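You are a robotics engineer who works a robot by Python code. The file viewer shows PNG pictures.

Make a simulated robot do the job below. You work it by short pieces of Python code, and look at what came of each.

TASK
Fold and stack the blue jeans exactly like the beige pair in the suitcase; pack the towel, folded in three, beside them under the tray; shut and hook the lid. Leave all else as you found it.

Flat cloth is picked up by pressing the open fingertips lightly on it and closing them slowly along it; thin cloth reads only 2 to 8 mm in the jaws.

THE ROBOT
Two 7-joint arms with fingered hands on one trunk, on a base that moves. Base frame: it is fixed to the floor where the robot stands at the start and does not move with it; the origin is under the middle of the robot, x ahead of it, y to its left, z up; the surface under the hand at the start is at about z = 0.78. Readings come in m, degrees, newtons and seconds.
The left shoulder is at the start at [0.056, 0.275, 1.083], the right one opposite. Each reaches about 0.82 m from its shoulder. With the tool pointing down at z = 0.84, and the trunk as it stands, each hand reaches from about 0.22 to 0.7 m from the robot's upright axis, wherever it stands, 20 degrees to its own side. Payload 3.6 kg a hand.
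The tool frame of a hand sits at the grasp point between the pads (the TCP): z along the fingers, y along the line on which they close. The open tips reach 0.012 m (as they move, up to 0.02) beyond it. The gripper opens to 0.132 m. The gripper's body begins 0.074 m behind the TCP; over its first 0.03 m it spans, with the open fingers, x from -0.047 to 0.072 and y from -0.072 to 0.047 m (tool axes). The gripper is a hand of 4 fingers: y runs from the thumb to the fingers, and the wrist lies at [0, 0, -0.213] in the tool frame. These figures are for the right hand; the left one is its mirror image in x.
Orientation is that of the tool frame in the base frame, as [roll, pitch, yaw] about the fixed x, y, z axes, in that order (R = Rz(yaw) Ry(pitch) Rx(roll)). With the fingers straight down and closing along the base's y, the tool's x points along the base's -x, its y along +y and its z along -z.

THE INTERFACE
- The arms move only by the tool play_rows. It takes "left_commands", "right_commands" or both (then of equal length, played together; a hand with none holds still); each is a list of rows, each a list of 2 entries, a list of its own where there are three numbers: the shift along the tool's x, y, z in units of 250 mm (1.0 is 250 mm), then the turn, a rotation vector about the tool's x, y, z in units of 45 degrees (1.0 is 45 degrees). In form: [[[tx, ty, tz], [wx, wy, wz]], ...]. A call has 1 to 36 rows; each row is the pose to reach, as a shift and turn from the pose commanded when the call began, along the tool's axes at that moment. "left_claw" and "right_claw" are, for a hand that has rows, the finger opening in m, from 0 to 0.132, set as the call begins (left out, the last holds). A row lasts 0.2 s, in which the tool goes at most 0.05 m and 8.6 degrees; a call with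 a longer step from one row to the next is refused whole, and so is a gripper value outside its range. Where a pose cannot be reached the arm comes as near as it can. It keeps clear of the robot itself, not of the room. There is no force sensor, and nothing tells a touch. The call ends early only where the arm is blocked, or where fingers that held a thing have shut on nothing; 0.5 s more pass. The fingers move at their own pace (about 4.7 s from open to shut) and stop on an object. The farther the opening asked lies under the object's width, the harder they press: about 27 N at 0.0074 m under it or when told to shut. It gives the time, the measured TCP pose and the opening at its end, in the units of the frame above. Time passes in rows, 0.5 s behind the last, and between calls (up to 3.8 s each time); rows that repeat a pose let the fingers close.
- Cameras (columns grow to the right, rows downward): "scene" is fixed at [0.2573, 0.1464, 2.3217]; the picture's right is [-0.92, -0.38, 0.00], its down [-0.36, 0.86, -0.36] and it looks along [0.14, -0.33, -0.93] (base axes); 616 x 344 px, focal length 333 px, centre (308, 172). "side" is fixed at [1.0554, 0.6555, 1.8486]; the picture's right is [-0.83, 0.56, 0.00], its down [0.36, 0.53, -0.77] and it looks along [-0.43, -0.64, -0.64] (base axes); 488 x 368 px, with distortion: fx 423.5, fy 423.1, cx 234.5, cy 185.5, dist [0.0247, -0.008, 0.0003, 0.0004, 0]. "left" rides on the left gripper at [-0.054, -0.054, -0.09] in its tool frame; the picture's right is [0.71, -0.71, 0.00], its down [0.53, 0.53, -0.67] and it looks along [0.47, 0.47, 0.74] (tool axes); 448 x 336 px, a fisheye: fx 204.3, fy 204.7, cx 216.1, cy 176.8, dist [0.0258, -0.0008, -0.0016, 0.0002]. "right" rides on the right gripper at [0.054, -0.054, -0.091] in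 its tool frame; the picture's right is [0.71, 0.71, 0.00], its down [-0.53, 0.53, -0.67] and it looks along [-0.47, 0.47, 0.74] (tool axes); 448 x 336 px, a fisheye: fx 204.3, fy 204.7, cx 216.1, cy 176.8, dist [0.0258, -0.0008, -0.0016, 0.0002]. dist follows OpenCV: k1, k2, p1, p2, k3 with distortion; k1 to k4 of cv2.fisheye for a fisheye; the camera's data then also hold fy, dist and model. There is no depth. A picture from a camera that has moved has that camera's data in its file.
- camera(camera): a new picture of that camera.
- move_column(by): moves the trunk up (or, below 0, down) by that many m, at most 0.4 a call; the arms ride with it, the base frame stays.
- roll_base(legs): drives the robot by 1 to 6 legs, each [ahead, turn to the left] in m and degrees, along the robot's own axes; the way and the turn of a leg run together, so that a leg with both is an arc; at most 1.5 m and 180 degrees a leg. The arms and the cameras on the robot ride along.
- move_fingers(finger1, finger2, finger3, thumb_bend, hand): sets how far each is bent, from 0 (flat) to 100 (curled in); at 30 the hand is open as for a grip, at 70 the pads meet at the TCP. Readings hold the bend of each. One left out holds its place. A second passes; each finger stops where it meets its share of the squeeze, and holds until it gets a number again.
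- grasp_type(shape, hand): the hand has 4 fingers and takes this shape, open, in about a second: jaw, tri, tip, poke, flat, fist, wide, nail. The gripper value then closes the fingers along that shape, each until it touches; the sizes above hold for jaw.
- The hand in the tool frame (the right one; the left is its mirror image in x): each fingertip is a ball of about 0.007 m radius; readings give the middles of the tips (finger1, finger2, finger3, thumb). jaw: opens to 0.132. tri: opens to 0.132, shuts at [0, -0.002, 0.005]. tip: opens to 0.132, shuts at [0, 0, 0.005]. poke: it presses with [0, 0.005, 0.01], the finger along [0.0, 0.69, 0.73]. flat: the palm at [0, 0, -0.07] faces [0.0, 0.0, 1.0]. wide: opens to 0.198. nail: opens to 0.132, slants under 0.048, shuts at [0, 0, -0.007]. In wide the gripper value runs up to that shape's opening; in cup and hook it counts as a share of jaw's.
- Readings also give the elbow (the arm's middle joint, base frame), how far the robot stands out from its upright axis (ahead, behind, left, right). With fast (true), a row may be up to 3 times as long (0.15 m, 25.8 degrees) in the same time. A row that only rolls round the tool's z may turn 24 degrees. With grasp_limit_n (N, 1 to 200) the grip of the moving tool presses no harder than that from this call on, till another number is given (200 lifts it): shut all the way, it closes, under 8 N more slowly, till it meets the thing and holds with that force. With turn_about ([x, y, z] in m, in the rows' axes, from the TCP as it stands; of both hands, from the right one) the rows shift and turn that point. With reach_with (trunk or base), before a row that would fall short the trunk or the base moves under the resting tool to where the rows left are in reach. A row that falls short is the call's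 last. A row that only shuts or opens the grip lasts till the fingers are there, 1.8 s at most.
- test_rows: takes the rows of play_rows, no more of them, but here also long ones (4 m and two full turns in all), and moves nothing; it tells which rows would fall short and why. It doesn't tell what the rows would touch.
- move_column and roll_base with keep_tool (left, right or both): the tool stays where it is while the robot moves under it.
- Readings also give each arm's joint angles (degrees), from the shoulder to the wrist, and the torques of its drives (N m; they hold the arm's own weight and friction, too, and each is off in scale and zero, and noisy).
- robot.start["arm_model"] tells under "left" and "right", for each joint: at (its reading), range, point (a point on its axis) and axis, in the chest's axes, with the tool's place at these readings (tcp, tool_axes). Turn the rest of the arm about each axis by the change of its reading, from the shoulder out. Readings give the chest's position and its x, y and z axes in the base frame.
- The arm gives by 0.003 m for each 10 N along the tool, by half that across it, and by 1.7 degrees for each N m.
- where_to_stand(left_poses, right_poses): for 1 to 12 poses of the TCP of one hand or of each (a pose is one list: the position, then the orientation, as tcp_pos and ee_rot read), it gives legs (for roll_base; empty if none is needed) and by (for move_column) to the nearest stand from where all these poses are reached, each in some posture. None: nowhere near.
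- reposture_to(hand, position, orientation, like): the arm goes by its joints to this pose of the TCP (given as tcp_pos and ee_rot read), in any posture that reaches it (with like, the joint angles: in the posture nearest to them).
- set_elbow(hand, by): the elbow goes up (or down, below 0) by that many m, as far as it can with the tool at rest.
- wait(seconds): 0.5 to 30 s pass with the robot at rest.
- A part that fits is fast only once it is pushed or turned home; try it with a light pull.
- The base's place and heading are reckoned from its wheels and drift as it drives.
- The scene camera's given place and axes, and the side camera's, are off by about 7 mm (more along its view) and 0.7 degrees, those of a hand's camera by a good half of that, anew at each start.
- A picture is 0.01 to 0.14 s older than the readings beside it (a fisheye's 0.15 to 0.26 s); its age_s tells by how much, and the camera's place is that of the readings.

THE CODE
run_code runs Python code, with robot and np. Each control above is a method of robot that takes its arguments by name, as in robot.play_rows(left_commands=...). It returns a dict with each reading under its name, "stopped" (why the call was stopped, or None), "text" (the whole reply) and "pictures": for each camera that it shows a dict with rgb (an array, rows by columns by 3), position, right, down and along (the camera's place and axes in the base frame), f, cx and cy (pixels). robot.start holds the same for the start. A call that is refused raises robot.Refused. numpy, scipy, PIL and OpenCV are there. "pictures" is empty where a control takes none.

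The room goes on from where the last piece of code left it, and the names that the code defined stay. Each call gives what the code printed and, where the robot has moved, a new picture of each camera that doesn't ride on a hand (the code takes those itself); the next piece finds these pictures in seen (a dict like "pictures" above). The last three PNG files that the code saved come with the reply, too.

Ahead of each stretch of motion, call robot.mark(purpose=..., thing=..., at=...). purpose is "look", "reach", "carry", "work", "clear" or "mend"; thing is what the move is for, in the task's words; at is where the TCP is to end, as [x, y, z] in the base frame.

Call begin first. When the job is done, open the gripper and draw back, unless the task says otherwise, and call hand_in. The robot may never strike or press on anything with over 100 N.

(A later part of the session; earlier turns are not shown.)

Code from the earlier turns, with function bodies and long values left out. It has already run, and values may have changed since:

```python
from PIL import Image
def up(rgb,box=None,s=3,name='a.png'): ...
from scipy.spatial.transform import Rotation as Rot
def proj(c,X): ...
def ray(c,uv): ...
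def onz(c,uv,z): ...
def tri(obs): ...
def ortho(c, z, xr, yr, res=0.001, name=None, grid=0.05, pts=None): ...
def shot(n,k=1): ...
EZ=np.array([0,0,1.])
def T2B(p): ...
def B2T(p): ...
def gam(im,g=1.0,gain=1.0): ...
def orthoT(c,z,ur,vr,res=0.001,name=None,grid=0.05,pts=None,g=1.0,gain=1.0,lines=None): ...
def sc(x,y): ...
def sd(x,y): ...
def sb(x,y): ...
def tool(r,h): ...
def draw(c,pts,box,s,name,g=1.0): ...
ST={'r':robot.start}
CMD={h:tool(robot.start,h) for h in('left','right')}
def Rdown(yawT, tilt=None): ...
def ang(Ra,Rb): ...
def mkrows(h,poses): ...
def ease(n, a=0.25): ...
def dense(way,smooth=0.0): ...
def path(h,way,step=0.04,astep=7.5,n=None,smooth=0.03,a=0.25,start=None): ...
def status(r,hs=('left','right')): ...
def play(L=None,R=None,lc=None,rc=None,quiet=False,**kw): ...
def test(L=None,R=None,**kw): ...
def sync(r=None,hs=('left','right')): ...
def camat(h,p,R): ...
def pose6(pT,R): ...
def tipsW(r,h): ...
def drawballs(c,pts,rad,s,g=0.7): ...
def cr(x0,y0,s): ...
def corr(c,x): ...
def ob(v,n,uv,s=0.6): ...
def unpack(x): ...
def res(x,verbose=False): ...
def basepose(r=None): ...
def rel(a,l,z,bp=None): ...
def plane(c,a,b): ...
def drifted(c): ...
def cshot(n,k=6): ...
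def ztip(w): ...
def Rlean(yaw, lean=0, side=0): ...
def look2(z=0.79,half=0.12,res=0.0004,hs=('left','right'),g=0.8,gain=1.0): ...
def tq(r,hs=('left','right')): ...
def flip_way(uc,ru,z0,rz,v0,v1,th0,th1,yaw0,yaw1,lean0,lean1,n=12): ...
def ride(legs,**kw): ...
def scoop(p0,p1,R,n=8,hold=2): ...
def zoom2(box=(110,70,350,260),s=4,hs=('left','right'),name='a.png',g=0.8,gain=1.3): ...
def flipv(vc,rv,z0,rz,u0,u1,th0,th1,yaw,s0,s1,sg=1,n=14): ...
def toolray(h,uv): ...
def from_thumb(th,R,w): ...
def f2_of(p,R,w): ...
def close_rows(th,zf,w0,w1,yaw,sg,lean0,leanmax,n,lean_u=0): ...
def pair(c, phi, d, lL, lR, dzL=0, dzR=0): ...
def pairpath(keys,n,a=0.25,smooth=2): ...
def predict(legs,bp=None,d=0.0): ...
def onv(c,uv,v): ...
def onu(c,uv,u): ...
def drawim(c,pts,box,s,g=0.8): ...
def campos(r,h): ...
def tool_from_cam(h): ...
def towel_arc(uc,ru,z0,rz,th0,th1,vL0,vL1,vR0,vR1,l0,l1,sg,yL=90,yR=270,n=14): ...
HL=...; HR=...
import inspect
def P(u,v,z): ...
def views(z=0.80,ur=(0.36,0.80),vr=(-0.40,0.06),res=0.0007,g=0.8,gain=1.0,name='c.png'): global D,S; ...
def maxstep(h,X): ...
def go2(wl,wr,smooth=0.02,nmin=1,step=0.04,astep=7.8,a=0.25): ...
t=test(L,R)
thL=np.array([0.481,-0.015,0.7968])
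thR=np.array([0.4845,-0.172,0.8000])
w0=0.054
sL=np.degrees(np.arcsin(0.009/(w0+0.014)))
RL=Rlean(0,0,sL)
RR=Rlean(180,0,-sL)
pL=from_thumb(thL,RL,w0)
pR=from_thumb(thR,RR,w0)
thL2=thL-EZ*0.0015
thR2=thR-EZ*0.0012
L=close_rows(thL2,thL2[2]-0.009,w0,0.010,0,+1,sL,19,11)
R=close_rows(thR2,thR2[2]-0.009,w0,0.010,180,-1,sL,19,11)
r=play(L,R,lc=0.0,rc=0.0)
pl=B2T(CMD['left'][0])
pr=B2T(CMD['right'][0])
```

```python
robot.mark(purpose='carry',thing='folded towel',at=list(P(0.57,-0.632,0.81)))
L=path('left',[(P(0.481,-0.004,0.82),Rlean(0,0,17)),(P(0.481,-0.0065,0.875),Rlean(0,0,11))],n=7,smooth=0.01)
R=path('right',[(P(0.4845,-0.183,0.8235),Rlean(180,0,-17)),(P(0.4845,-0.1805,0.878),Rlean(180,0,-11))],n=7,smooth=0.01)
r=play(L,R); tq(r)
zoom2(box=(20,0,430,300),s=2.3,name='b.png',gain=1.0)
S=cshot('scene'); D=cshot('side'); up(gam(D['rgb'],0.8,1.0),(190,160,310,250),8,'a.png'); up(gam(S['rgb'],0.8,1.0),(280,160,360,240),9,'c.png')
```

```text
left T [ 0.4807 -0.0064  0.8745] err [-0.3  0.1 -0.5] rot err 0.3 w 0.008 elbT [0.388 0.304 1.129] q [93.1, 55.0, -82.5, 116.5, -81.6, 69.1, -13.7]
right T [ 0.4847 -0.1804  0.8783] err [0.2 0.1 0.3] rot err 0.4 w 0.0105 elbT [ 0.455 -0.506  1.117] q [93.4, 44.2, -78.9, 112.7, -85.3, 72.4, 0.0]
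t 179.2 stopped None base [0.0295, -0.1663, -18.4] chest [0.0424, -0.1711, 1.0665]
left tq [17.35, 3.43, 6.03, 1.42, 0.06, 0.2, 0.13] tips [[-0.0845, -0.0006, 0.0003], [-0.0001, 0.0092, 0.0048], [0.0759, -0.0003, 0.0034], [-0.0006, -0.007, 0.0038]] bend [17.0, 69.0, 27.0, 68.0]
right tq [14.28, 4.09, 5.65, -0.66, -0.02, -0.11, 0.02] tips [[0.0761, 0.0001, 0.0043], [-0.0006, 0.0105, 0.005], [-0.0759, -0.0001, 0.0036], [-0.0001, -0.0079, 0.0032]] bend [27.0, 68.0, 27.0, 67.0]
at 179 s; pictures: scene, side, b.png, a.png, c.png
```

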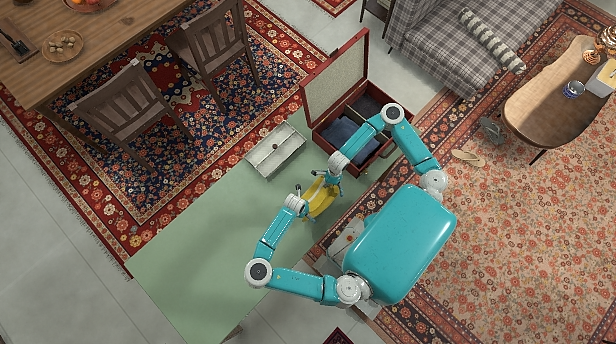

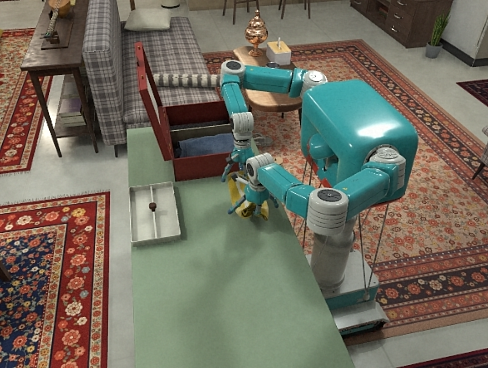

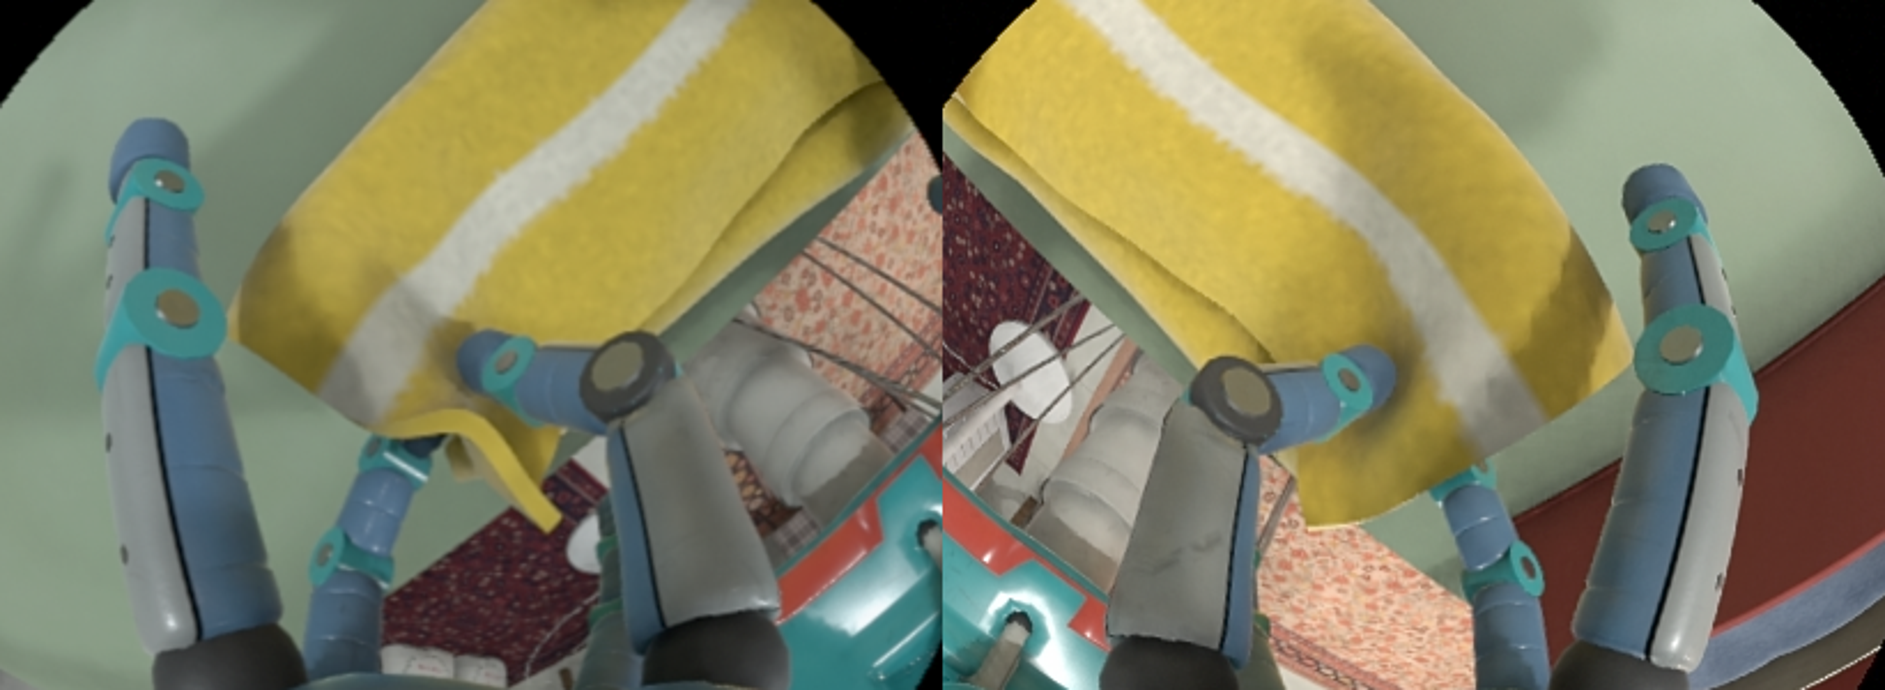

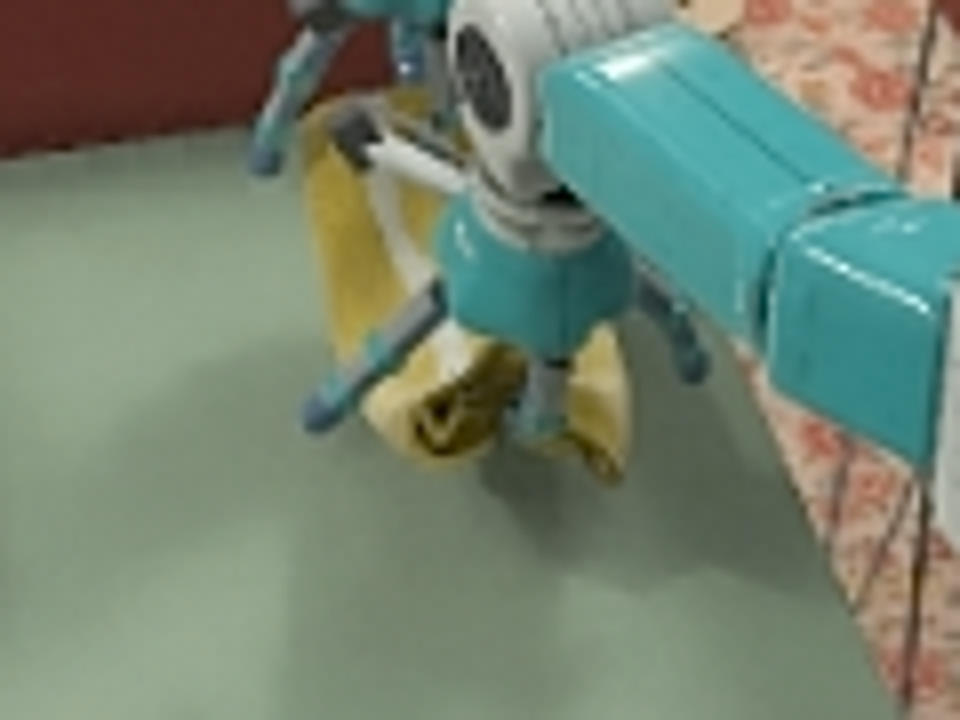

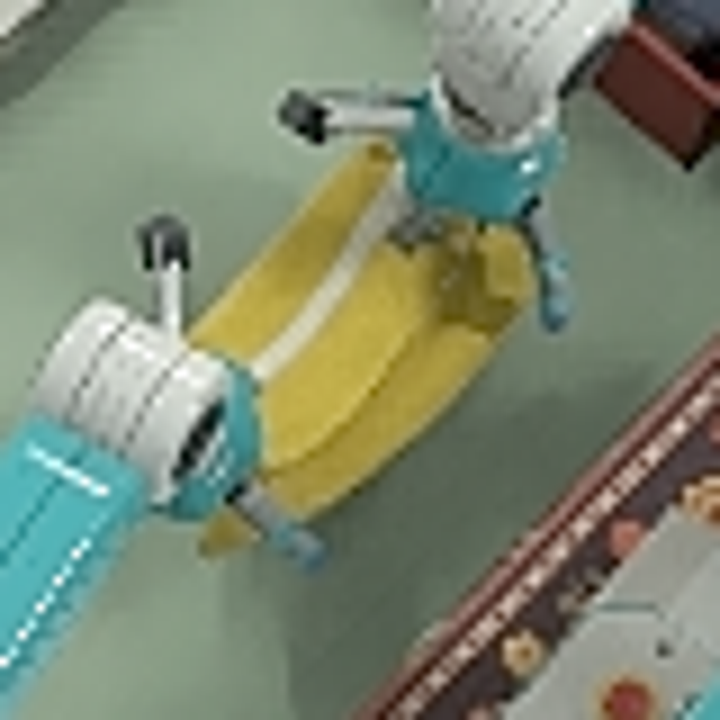

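```python
r=robot.move_fingers(finger1=50,finger3=50,finger2=73,thumb_bend=73,hand='right'); ST['r']=r; tq(r); print(r['right_width'],r['left_width'],r['time_s'])
print(r['text'][:400])
zoom2(box=(20,0,430,300),s=2.3,name='b.png',gain=1.0)
```

```text
left tq [18.29, 3.58, 6.62, 0.79, 0.02, 0.28, 0.16] tips [[-0.0845, -0.0006, 0.0003], [-0.0001, 0.0092, 0.0048], [0.0759, -0.0003, 0.0034], [-0.0006, -0.007, 0.0038]] bend [17.0, 69.0, 27.0, 68.0]
right tq [13.94, 3.56, 5.62, -0.74, -0.07, -0.12, 0.03] tips [[0.0462, -0.0003, 0.0083], [0.0006, 0.0133, 0.0069], [-0.0443, 0.0007, 0.0064], [-0.0003, -0.009, 0.006]] bend [46.0, 65.0, 46.0, 69.0]
0.0322 0.008 180.5
time_s: 180.5
left_tcp_pos: [0.445, -0.1821, 0.8744]
left_ee_rot: [-169.0, -0.2, 158.7]
left_width: 0.008
left_shape: tip
left_bend: [17.0, 69.0, 27.0, 68.0]
left_fingertips: [[-0.0845, -0.0006, 0.0003], [-0.0001, 0.0092, 0.0048], [0.0759, -0.0003, 0.0034], [-0.0006, -0.007, 0.0038]]
left_joint angles: [93.1, 55.0, -82.5, 116.5, -81.6, 69.1, -13.7]
left_joint torques: [18.29, 3.58, 6.62, 0.79, 0.0
at 181 s; pictures: scene, side, b.png
```

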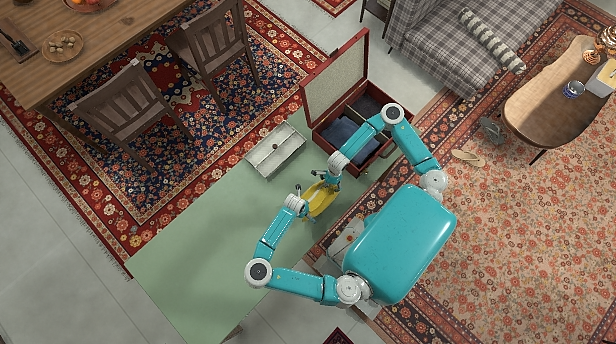

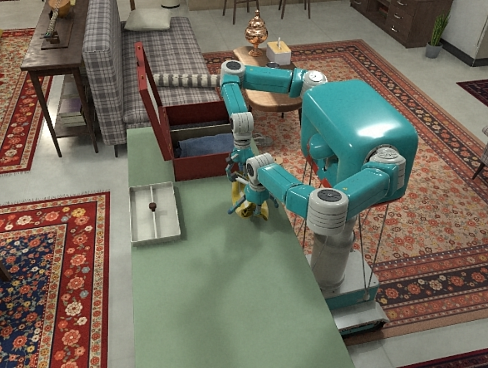

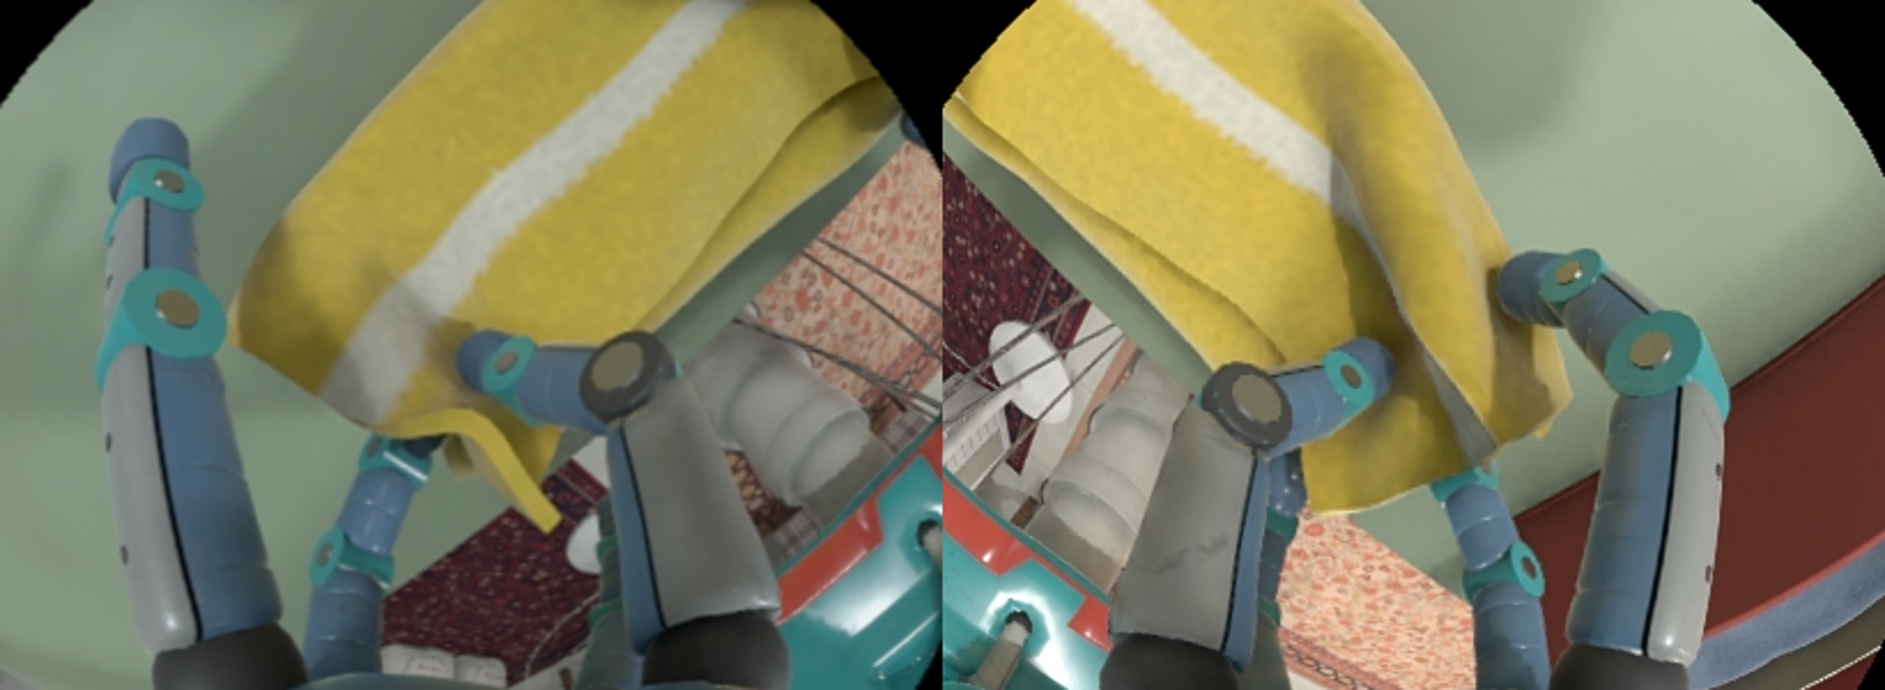

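```python
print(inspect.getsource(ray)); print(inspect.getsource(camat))
def intool(h,c,px,axis,val):
    p,R=tool(ST['r'],h); d=R.T@np.ravel(ray(c,*px)); o=R.T@(c['position']-p); t=(val-o[axis])/d[axis]; return np.round(o+t*d,4)
for nm,px in [('knuckle',((1651-943)/2.3+20,351/2.3)),('outer',((1729-943)/2.3+20,395/2.3)),('distal',((1569-943)/2.3+20,274/2.3)),('tip',((1528-943)/2.3+20,285/2.3))]:
    print(nm,intool('right',HR,px,1,-0.009),intool('right',HR,px,1,0.0))
for nm,px in [('knuckle17',(174/2.3+20,310/2.3)),('distal',(168/2.3+20,183/2.3)),('tip',(148/2.3+20,155/2.3))]:
    print(nm,intool('left',HL,px,1,-0.009),intool('left',HL,px,1,0.0))
print('thumb knuckle',intool('right',HR,((1247-943)/2.3+20,403/2.3),0,0.009))
```

```text
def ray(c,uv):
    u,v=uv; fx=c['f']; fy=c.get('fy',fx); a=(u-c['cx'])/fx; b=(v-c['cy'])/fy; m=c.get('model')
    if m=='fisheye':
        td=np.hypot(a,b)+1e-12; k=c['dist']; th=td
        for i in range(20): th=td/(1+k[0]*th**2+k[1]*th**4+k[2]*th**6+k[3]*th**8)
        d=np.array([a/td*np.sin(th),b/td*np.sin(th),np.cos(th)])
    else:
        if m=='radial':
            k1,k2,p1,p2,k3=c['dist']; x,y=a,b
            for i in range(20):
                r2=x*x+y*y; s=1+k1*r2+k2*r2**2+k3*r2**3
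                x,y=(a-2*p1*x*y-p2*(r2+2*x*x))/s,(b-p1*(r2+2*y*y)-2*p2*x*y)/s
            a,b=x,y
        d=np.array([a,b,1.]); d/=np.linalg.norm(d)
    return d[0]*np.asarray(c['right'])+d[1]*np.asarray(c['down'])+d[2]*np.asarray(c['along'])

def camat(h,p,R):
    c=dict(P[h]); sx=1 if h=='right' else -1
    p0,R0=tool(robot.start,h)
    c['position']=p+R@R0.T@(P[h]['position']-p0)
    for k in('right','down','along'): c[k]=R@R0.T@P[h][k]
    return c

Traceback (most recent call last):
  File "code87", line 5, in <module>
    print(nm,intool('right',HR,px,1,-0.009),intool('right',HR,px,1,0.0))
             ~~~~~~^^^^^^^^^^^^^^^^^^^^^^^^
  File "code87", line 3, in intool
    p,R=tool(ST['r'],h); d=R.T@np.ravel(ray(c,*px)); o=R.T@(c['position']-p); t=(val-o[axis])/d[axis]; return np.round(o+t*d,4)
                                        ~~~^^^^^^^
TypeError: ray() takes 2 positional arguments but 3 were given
at 181 s; pictures: none, as the robot has not moved
```

```python
def camat(h,p,R):
    P0=robot.start['pictures']; c=dict(P0[h])
    p0,R0=tool(robot.start,h)
    c['position']=p+R@R0.T@(np.array(P0[h]['position'])-p0)
    for k in('right','down','along'): c[k]=R@R0.T@np.array(P0[h][k])
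    return c
import re
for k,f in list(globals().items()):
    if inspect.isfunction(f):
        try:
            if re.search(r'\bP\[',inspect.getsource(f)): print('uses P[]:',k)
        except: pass
def intool(h,c,px,axis,val):
    p,R=tool(ST['r'],h); d=R.T@np.ravel(ray(c,px)); o=R.T@(c['position']-p); t=(val-o[axis])/d[axis]; return np.round(o+t*d,4)
for nm,px in [('knuckle',((1651-943)/2.3+20,351/2.3)),('outer',((1729-943)/2.3+20,395/2.3)),('distal',((1569-943)/2.3+20,274/2.3)),('tip',((1528-943)/2.3+20,285/2.3))]:
    print(nm,intool('right',HR,px,1,-0.009),intool('right',HR,px,1,0.0))
for nm,px in [('knuckle17',(174/2.3+20,310/2.3)),('distal',(168/2.3+20,183/2.3)),('tip',(148/2.3+20,155/2.3))]:
    print(nm,intool('left',HL,px,1,-0.009),intool('left',HL,px,1,0.0))
print('thumb knuckle',intool('right',HR,((1247-943)/2.3+20,403/2.3),0,0.009))
S=cshot('scene'); D=cshot('side')
a=orthoT(S,0.893,(0.36,0.82),(-0.78,-0.28),0.0008,None,0.05,g=0.6,gain=1.2); b=orthoT(D,0.893,(0.36,0.82),(-0.78,-0.28),0.0008,None,0.05,g=0.6,gain=1.2)
Image.fromarray(np.hstack([a,b])).save('c.png')
up(gam(S['rgb'],0.55,1.2),(295,20,425,185),6,'a.png'); up(gam(D['rgb'],0.55,1.2),(130,30,270,190),6,'b.png')
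```

```text
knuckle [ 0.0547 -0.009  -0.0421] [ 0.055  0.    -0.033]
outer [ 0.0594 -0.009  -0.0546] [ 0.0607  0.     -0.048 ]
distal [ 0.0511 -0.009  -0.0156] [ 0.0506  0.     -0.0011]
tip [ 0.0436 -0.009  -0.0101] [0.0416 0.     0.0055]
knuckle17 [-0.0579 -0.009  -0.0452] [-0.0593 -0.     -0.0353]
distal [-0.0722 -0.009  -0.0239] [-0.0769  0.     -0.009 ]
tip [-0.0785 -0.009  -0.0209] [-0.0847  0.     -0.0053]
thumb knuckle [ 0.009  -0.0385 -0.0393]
at 181 s; pictures: c.png, a.png, b.png
```

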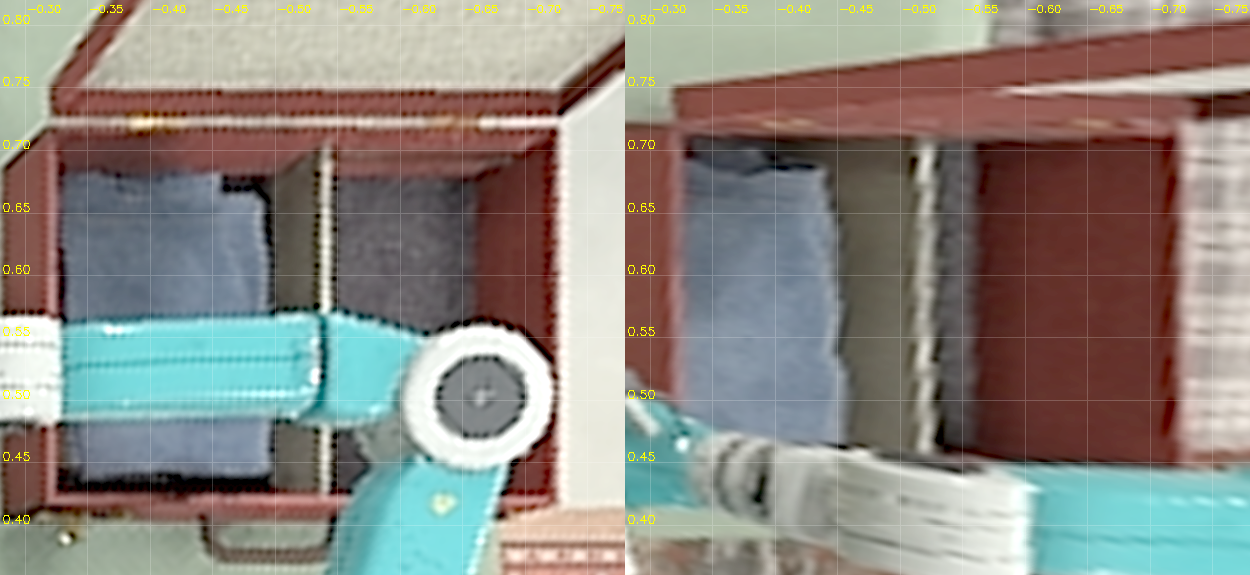

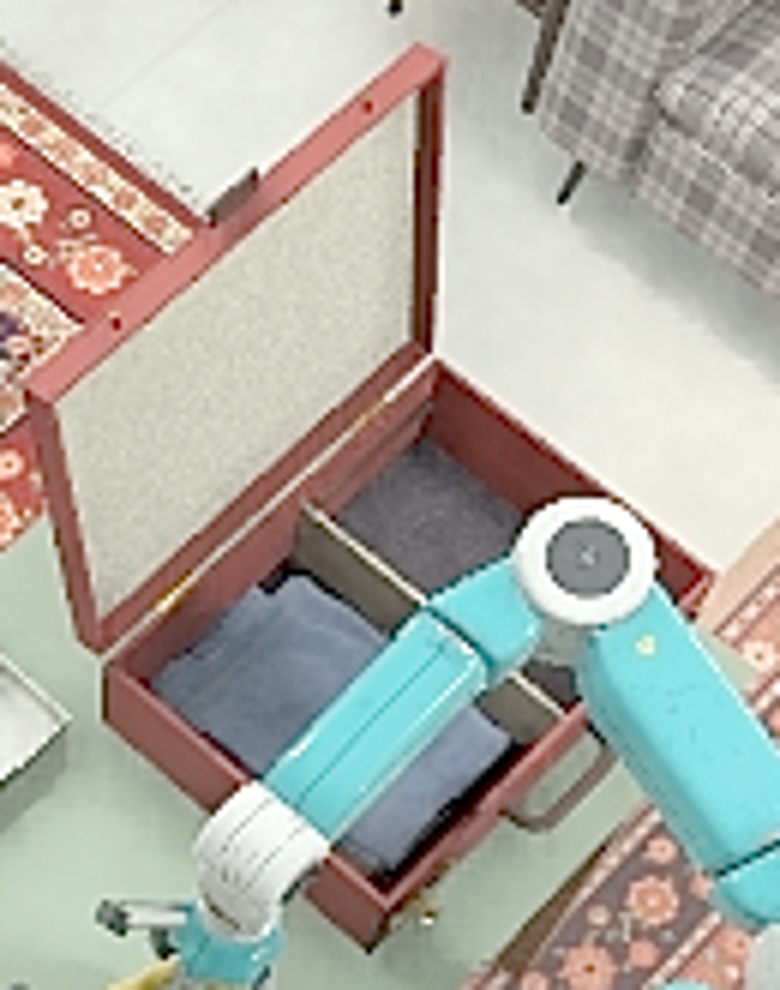

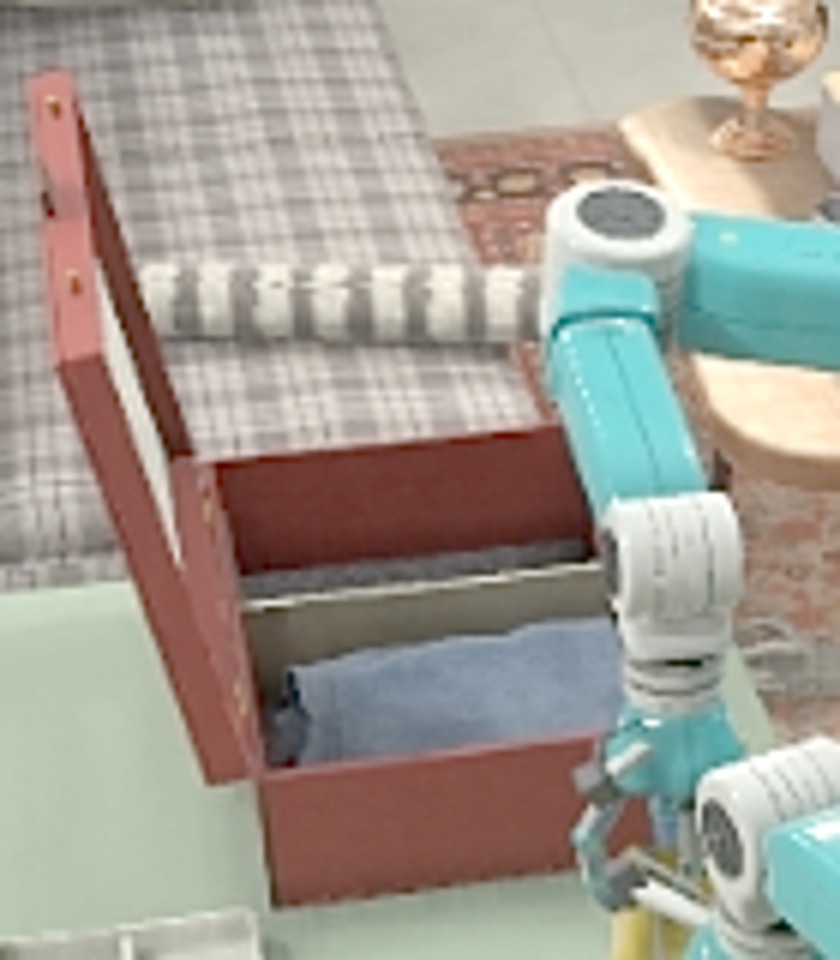

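```python
r=robot.move_fingers(finger1=43,finger3=43,finger2=73,thumb_bend=73,hand='left'); ST['r']=r; tq(r)
zoom2(box=(20,0,430,300),s=2.3,name='b.png',gain=1.0)
bp=basepose(); print(bp)
cB=rel(0.43,0.045,0.975); cT=B2T(cB); print(cT)
keys=[([0.4828,-0.0935,0.8765],0,0.174,11,11,-0.0015,0.0015),([0.49,-0.094,0.93],-10,0.174,10,10,-0.0015,0.0015),(cT,-42+bp[2],0.174,8,8,-0.0015,0.0015)]
L,R=pairpath(keys,11); print(maxstep('left',L),maxstep('right',R)); t=test(L,R)
print(predict([[-0.083,-51],[0.21,0]]))
def pose6T(p,R): return list(p)+list(Rot.from_matrix(R).as_euler('xyz',degrees=True))
l,r_=pair([0.57,-0.632,0.81],-90,0.172,-3,0)
print(B2T(l[0]),B2T(r_[0]))
def shd(p,R,h,bp):
    s=rel(0.056+0.013,0.275 if h=='left' else -0.275,1.083,bp); w=p-R[:,2]*0.213; return round(float(np.linalg.norm(w-s)),3)
for b in [(0.155,-0.27,-48),(0.155,-0.30,-45),(0.155,-0.33,-40)]:
    print(b,shd(*l,'left',b),shd(*r_,'right',b))
```

```text
left tq [17.31, 4.08, 6.43, 0.86, -0.02, 0.2, 0.19] tips [[-0.0805, 0.0008, 0.0018], [0.0, 0.0119, 0.0067], [0.0558, -0.0001, 0.0065], [0.0001, -0.0072, 0.0049]] bend [23.0, 66.0, 40.0, 69.0]
right tq [13.92, 3.57, 5.61, -0.66, -0.06, -0.13, 0.01] tips [[0.0398, 0.0006, 0.0057], [0.0006, 0.0133, 0.0069], [-0.041, 0.0, 0.0053], [-0.0003, -0.009, 0.006]] bend [50.0, 65.0, 50.0, 69.0]
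(np.float64(0.08839647225972036), np.float64(-0.14391665536704393), 3.1000000000000014)
[ 0.5153 -0.0757  0.975 ]
(np.float64(0.019), np.float64(4.2)) (np.float64(0.018), np.float64(4.2))
every row is in reach
left fingertips at the last pose, as now bent (base frame): [[0.567, -0.286, 0.971], [0.537, -0.211, 0.965], [0.499, -0.168, 0.967], [0.52, -0.22, 0.969]]
right fingertips at the last pose, as now bent (base frame): [[0.397, -0.337, 0.971], [0.367, -0.308, 0.968], [0.358, -0.267, 0.971], [0.385, -0.298, 0.972]]
[  0.155  -0.269 -47.9  ]
[ 0.656 -0.632  0.81 ] [ 0.484 -0.632  0.81 ]
(0.155, -0.27, -48) 0.553 0.507
(0.155, -0.3, -45) 0.541 0.487
(0.155, -0.33, -40) 0.539 0.459
at 182 s; pictures: scene, side, b.png
```

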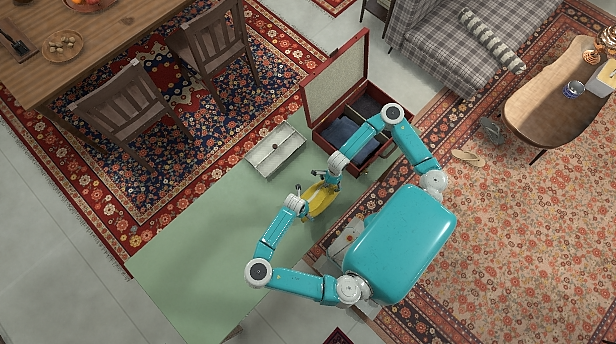

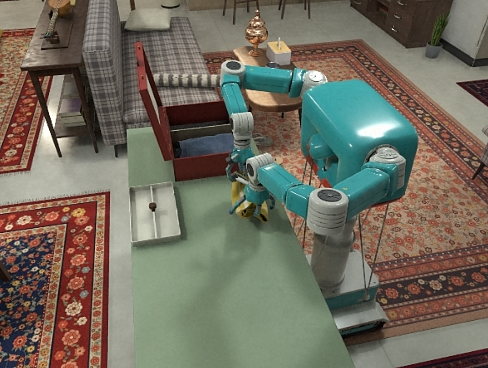

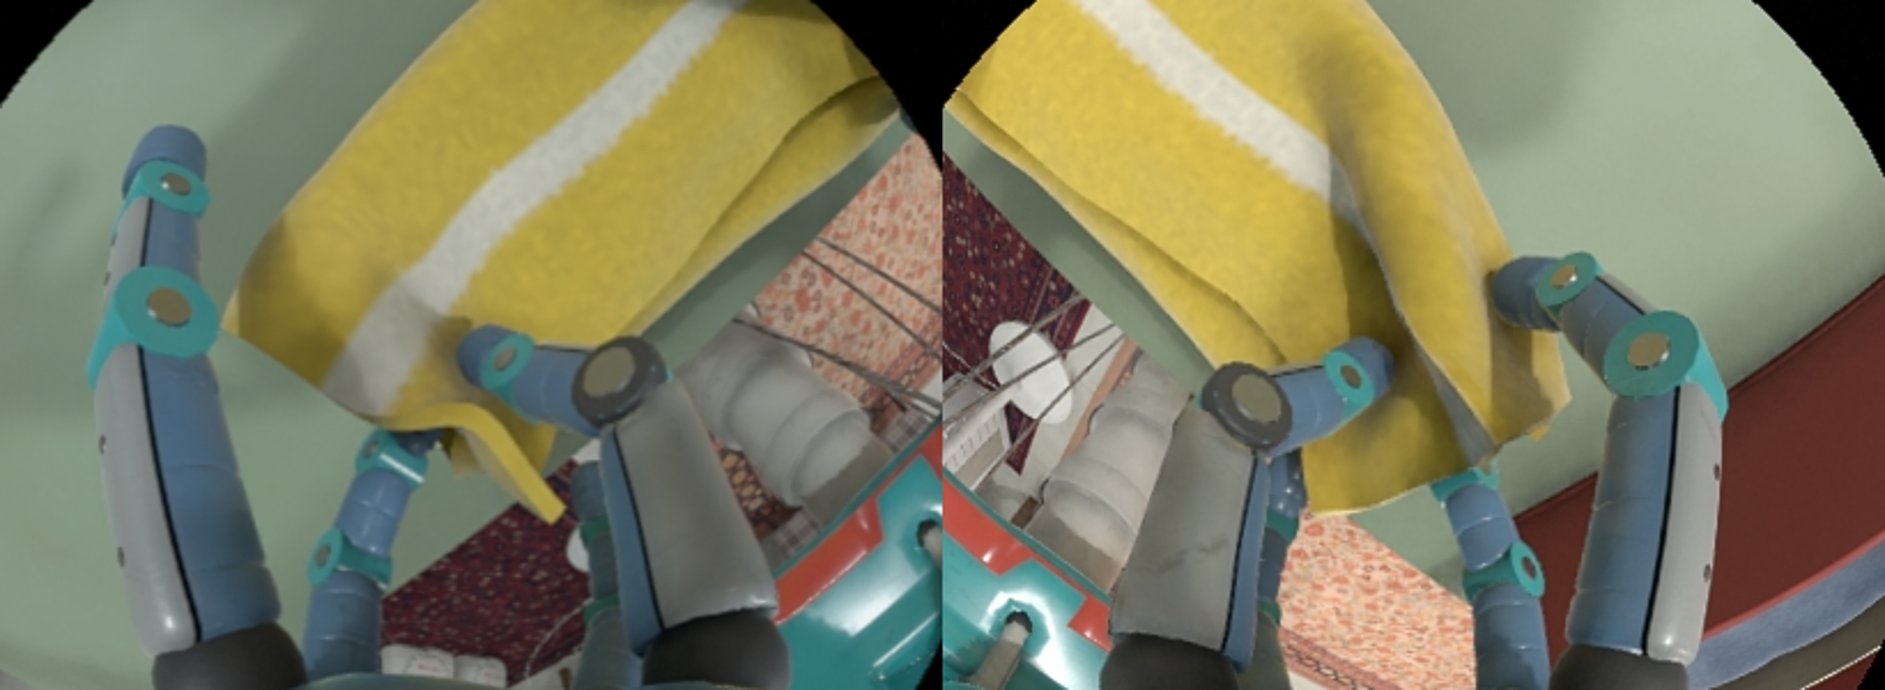

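```python
r=play(L,R); tq(r)
zoom2(box=(20,0,430,300),s=2.3,name='b.png',gain=1.0)
```

```text
left T [ 0.5702 -0.0074  0.9733] err [ 0.2  0.6 -0.2] rot err 0.3 w 0.037 elbT [0.412 0.244 1.156] q [100.3, 44.6, -74.9, 84.0, -69.4, 91.0, -70.7]
right T [ 0.4616 -0.143   0.9766] err [0.9 0.5 0.1] rot err 0.2 w 0.026 elbT [ 0.447 -0.455  1.197] q [109.9, 39.1, -76.6, 109.9, -75.4, 79.9, 45.8]
t 184.9 stopped None base [0.0295, -0.1663, -18.4] chest [0.0424, -0.171, 1.0674]
left tq [20.79, 3.05, 6.21, 0.82, 0.04, 0.2, 0.18] tips [[-0.0516, 0.0005, 0.0046], [0.0, 0.0119, 0.0067], [0.0516, 0.0004, 0.0049], [-0.0001, -0.0074, 0.0047]] bend [43.0, 66.0, 43.0, 69.0]
right tq [13.03, 3.52, 5.35, -2.03, -0.02, 0.03, 0.0] tips [[0.0398, 0.0006, 0.0057], [0.0006, 0.0133, 0.0069], [-0.041, 0.0, 0.0053], [-0.0003, -0.009, 0.006]] bend [50.0, 65.0, 50.0, 69.0]
at 185 s; pictures: scene, side, b.png
```

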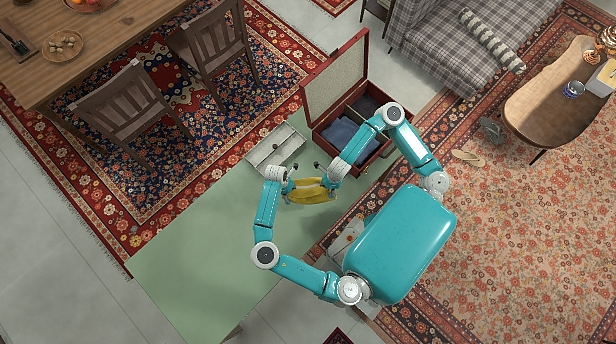

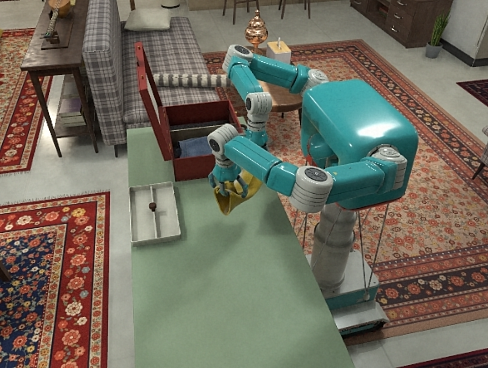

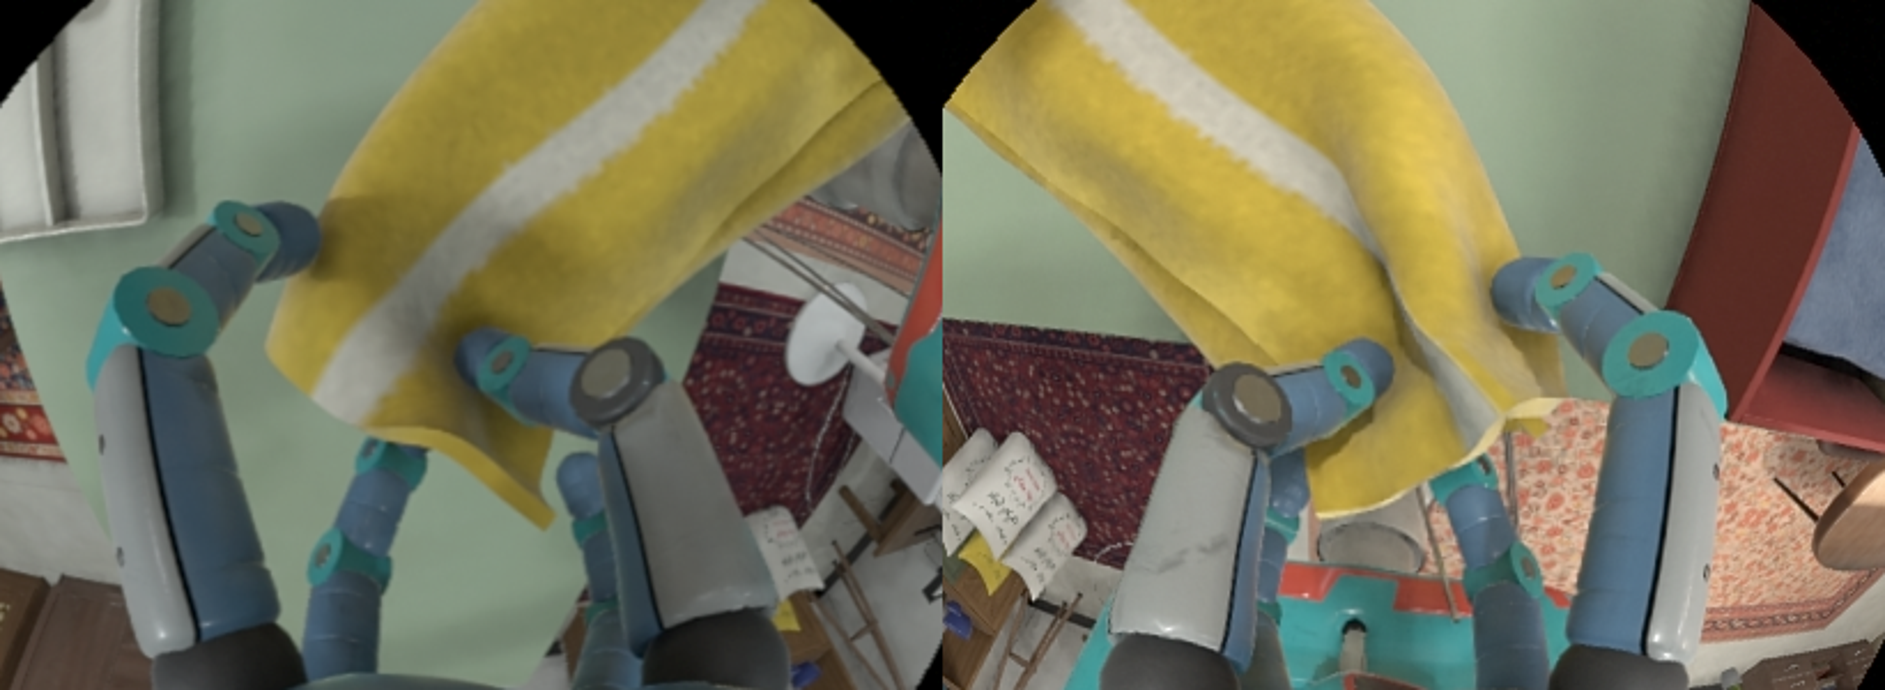

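```python
S=cshot('scene'); D=cshot('side'); up(gam(D['rgb'],0.8,1.0),(185,135,295,230),9,'a.png'); up(gam(S['rgb'],0.8,1.0),(265,145,355,225),9,'c.png')
for z in(0.973,0.93,0.90,0.87): print(z,np.round((proj(D,P(0.57,-0.007,z))-[185,135])*9))
```

```text
0.973 [385. 500.]
0.93 [386. 591.]
0.9 [387. 652.]
0.87 [387. 712.]
at 185 s; pictures: a.png, c.png
```

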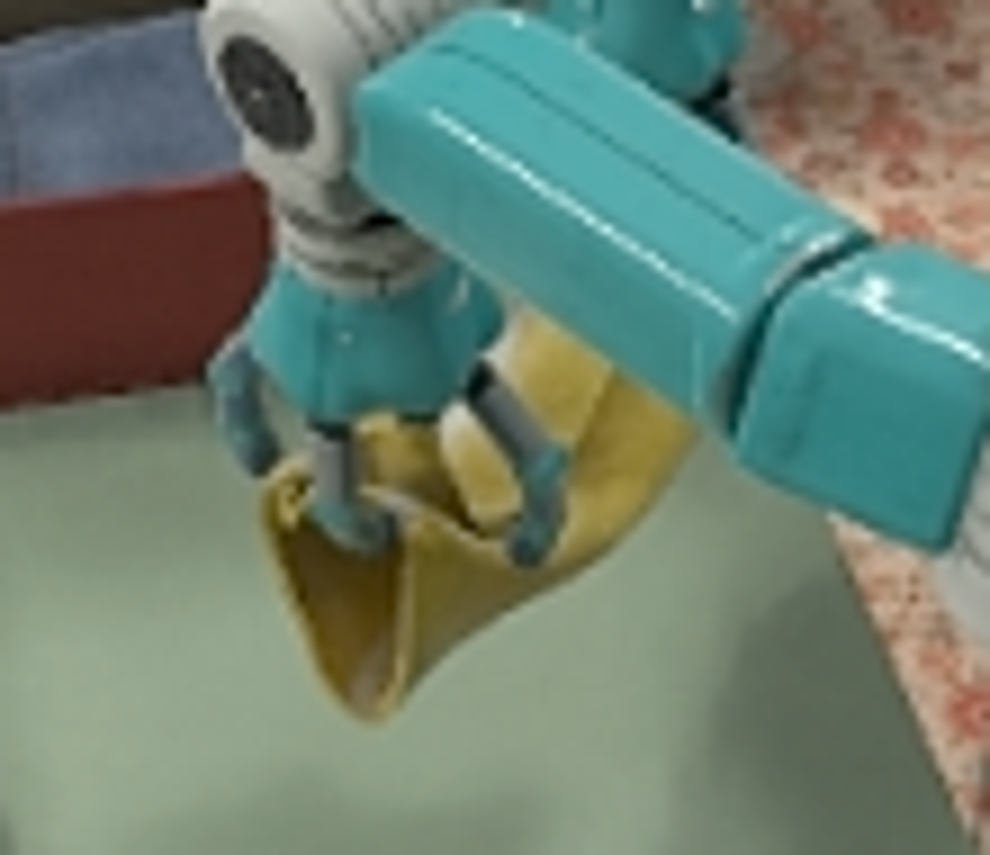

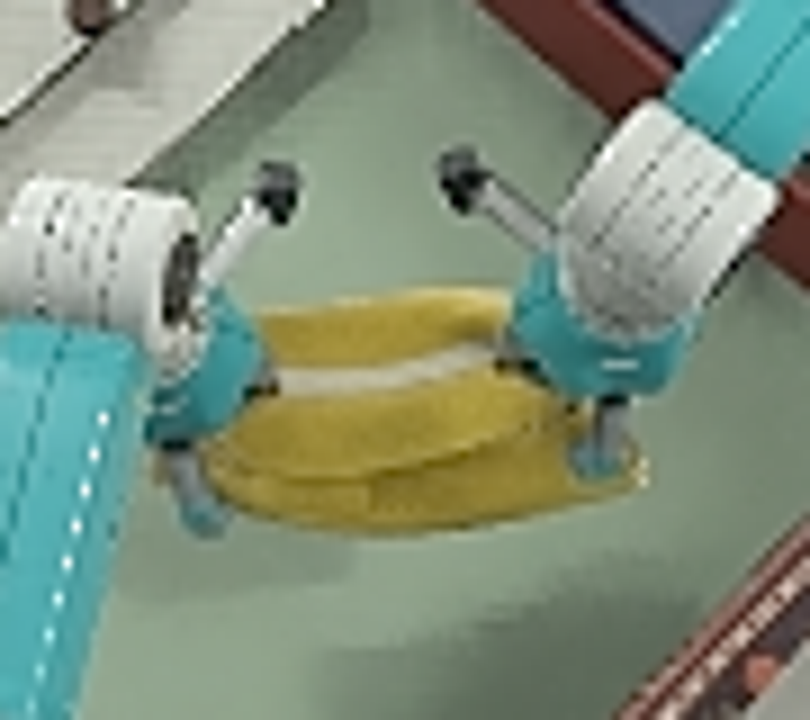

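```python
L=path('left',[(CMD['left'][0]+EZ*0.05,CMD['left'][1])],n=4); R=path('right',[(CMD['right'][0]+EZ*0.05,CMD['right'][1])],n=4)
t=test(L,R)
if 'every row is in reach' in t['text']:
    r=play(L,R)
    r=ride([[-0.10,-51]]); tq(r)
    S=cshot('scene'); D=cshot('side'); up(gam(D['rgb'],0.8,1.0),(170,70,350,230),6,'a.png')
    zoom2(box=(20,0,430,300),s=2.3,name='b.png',gain=1.0)
```

```text
every row is in reach
left fingertips at the last pose, as now bent (base frame): [[0.553, -0.261, 1.018], [0.537, -0.211, 1.015], [0.502, -0.172, 1.018], [0.521, -0.22, 1.019]]
right fingertips at the last pose, as now bent (base frame): [[0.397, -0.337, 1.021], [0.367, -0.308, 1.018], [0.358, -0.267, 1.021], [0.385, -0.297, 1.022]]
left T [ 0.5701 -0.0072  1.023 ] err [ 0.1  0.9 -0.5] rot err 0.2 w 0.037 elbT [0.408 0.237 1.179] q [104.6, 44.5, -72.6, 80.2, -66.5, 96.3, -71.4]
right T [ 0.4611 -0.1431  1.0264] err [ 0.4  0.4 -0.1] rot err 0.3 w 0.026 elbT [ 0.437 -0.454  1.22 ] q [113.7, 40.1, -72.8, 106.3, -69.9, 84.7, 43.2]
t 186.5 stopped None base [0.0295, -0.1663, -18.4] chest [0.0424, -0.171, 1.0674]
left T [ 0.4376 -0.3689  1.0232] err [-3.2 -2.7 -0.3] rot err 0.2 w 0.037 elbT [ 0.525 -0.09   1.179] q [104.6, 44.4, -72.6, 80.2, -66.5, 96.3, -71.2]
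right T [ 0.2636 -0.3706  1.0266] err [-3.3 -3.2  0.1] rot err 0.3 w 0.0259 elbT [ 0.007 -0.55   1.22 ] q [113.7, 40.4, -72.8, 106.5, -69.9, 84.7, 43.6]
t 189.6 stopped None base [-0.0006, -0.0853, -69.1] chest [0.0007, -0.0996, 1.0672]
baseT [  0.0307  -0.0796 -47.6   ]
left tq [20.85, 3.23, 6.56, -0.6, 0.03, 0.36, 0.1] tips [[-0.0516, 0.0005, 0.0046], [0.0, 0.0119, 0.0067], [0.0516, 0.0004, 0.0049], [-0.0001, -0.0074, 0.0047]] bend [43.0, 66.0, 43.0, 69.0]
right tq [12.4, 3.61, 4.95, -2.42, -0.1, -0.06, 0.0] tips [[0.0398, 0.0006, 0.0057], [0.0006, 0.0133, 0.0069], [-0.041, 0.0, 0.0053], [-0.0003, -0.009, 0.006]] bend [50.0, 65.0, 50.0, 69.0]
at 190 s; pictures: scene, side, a.png, b.png
```

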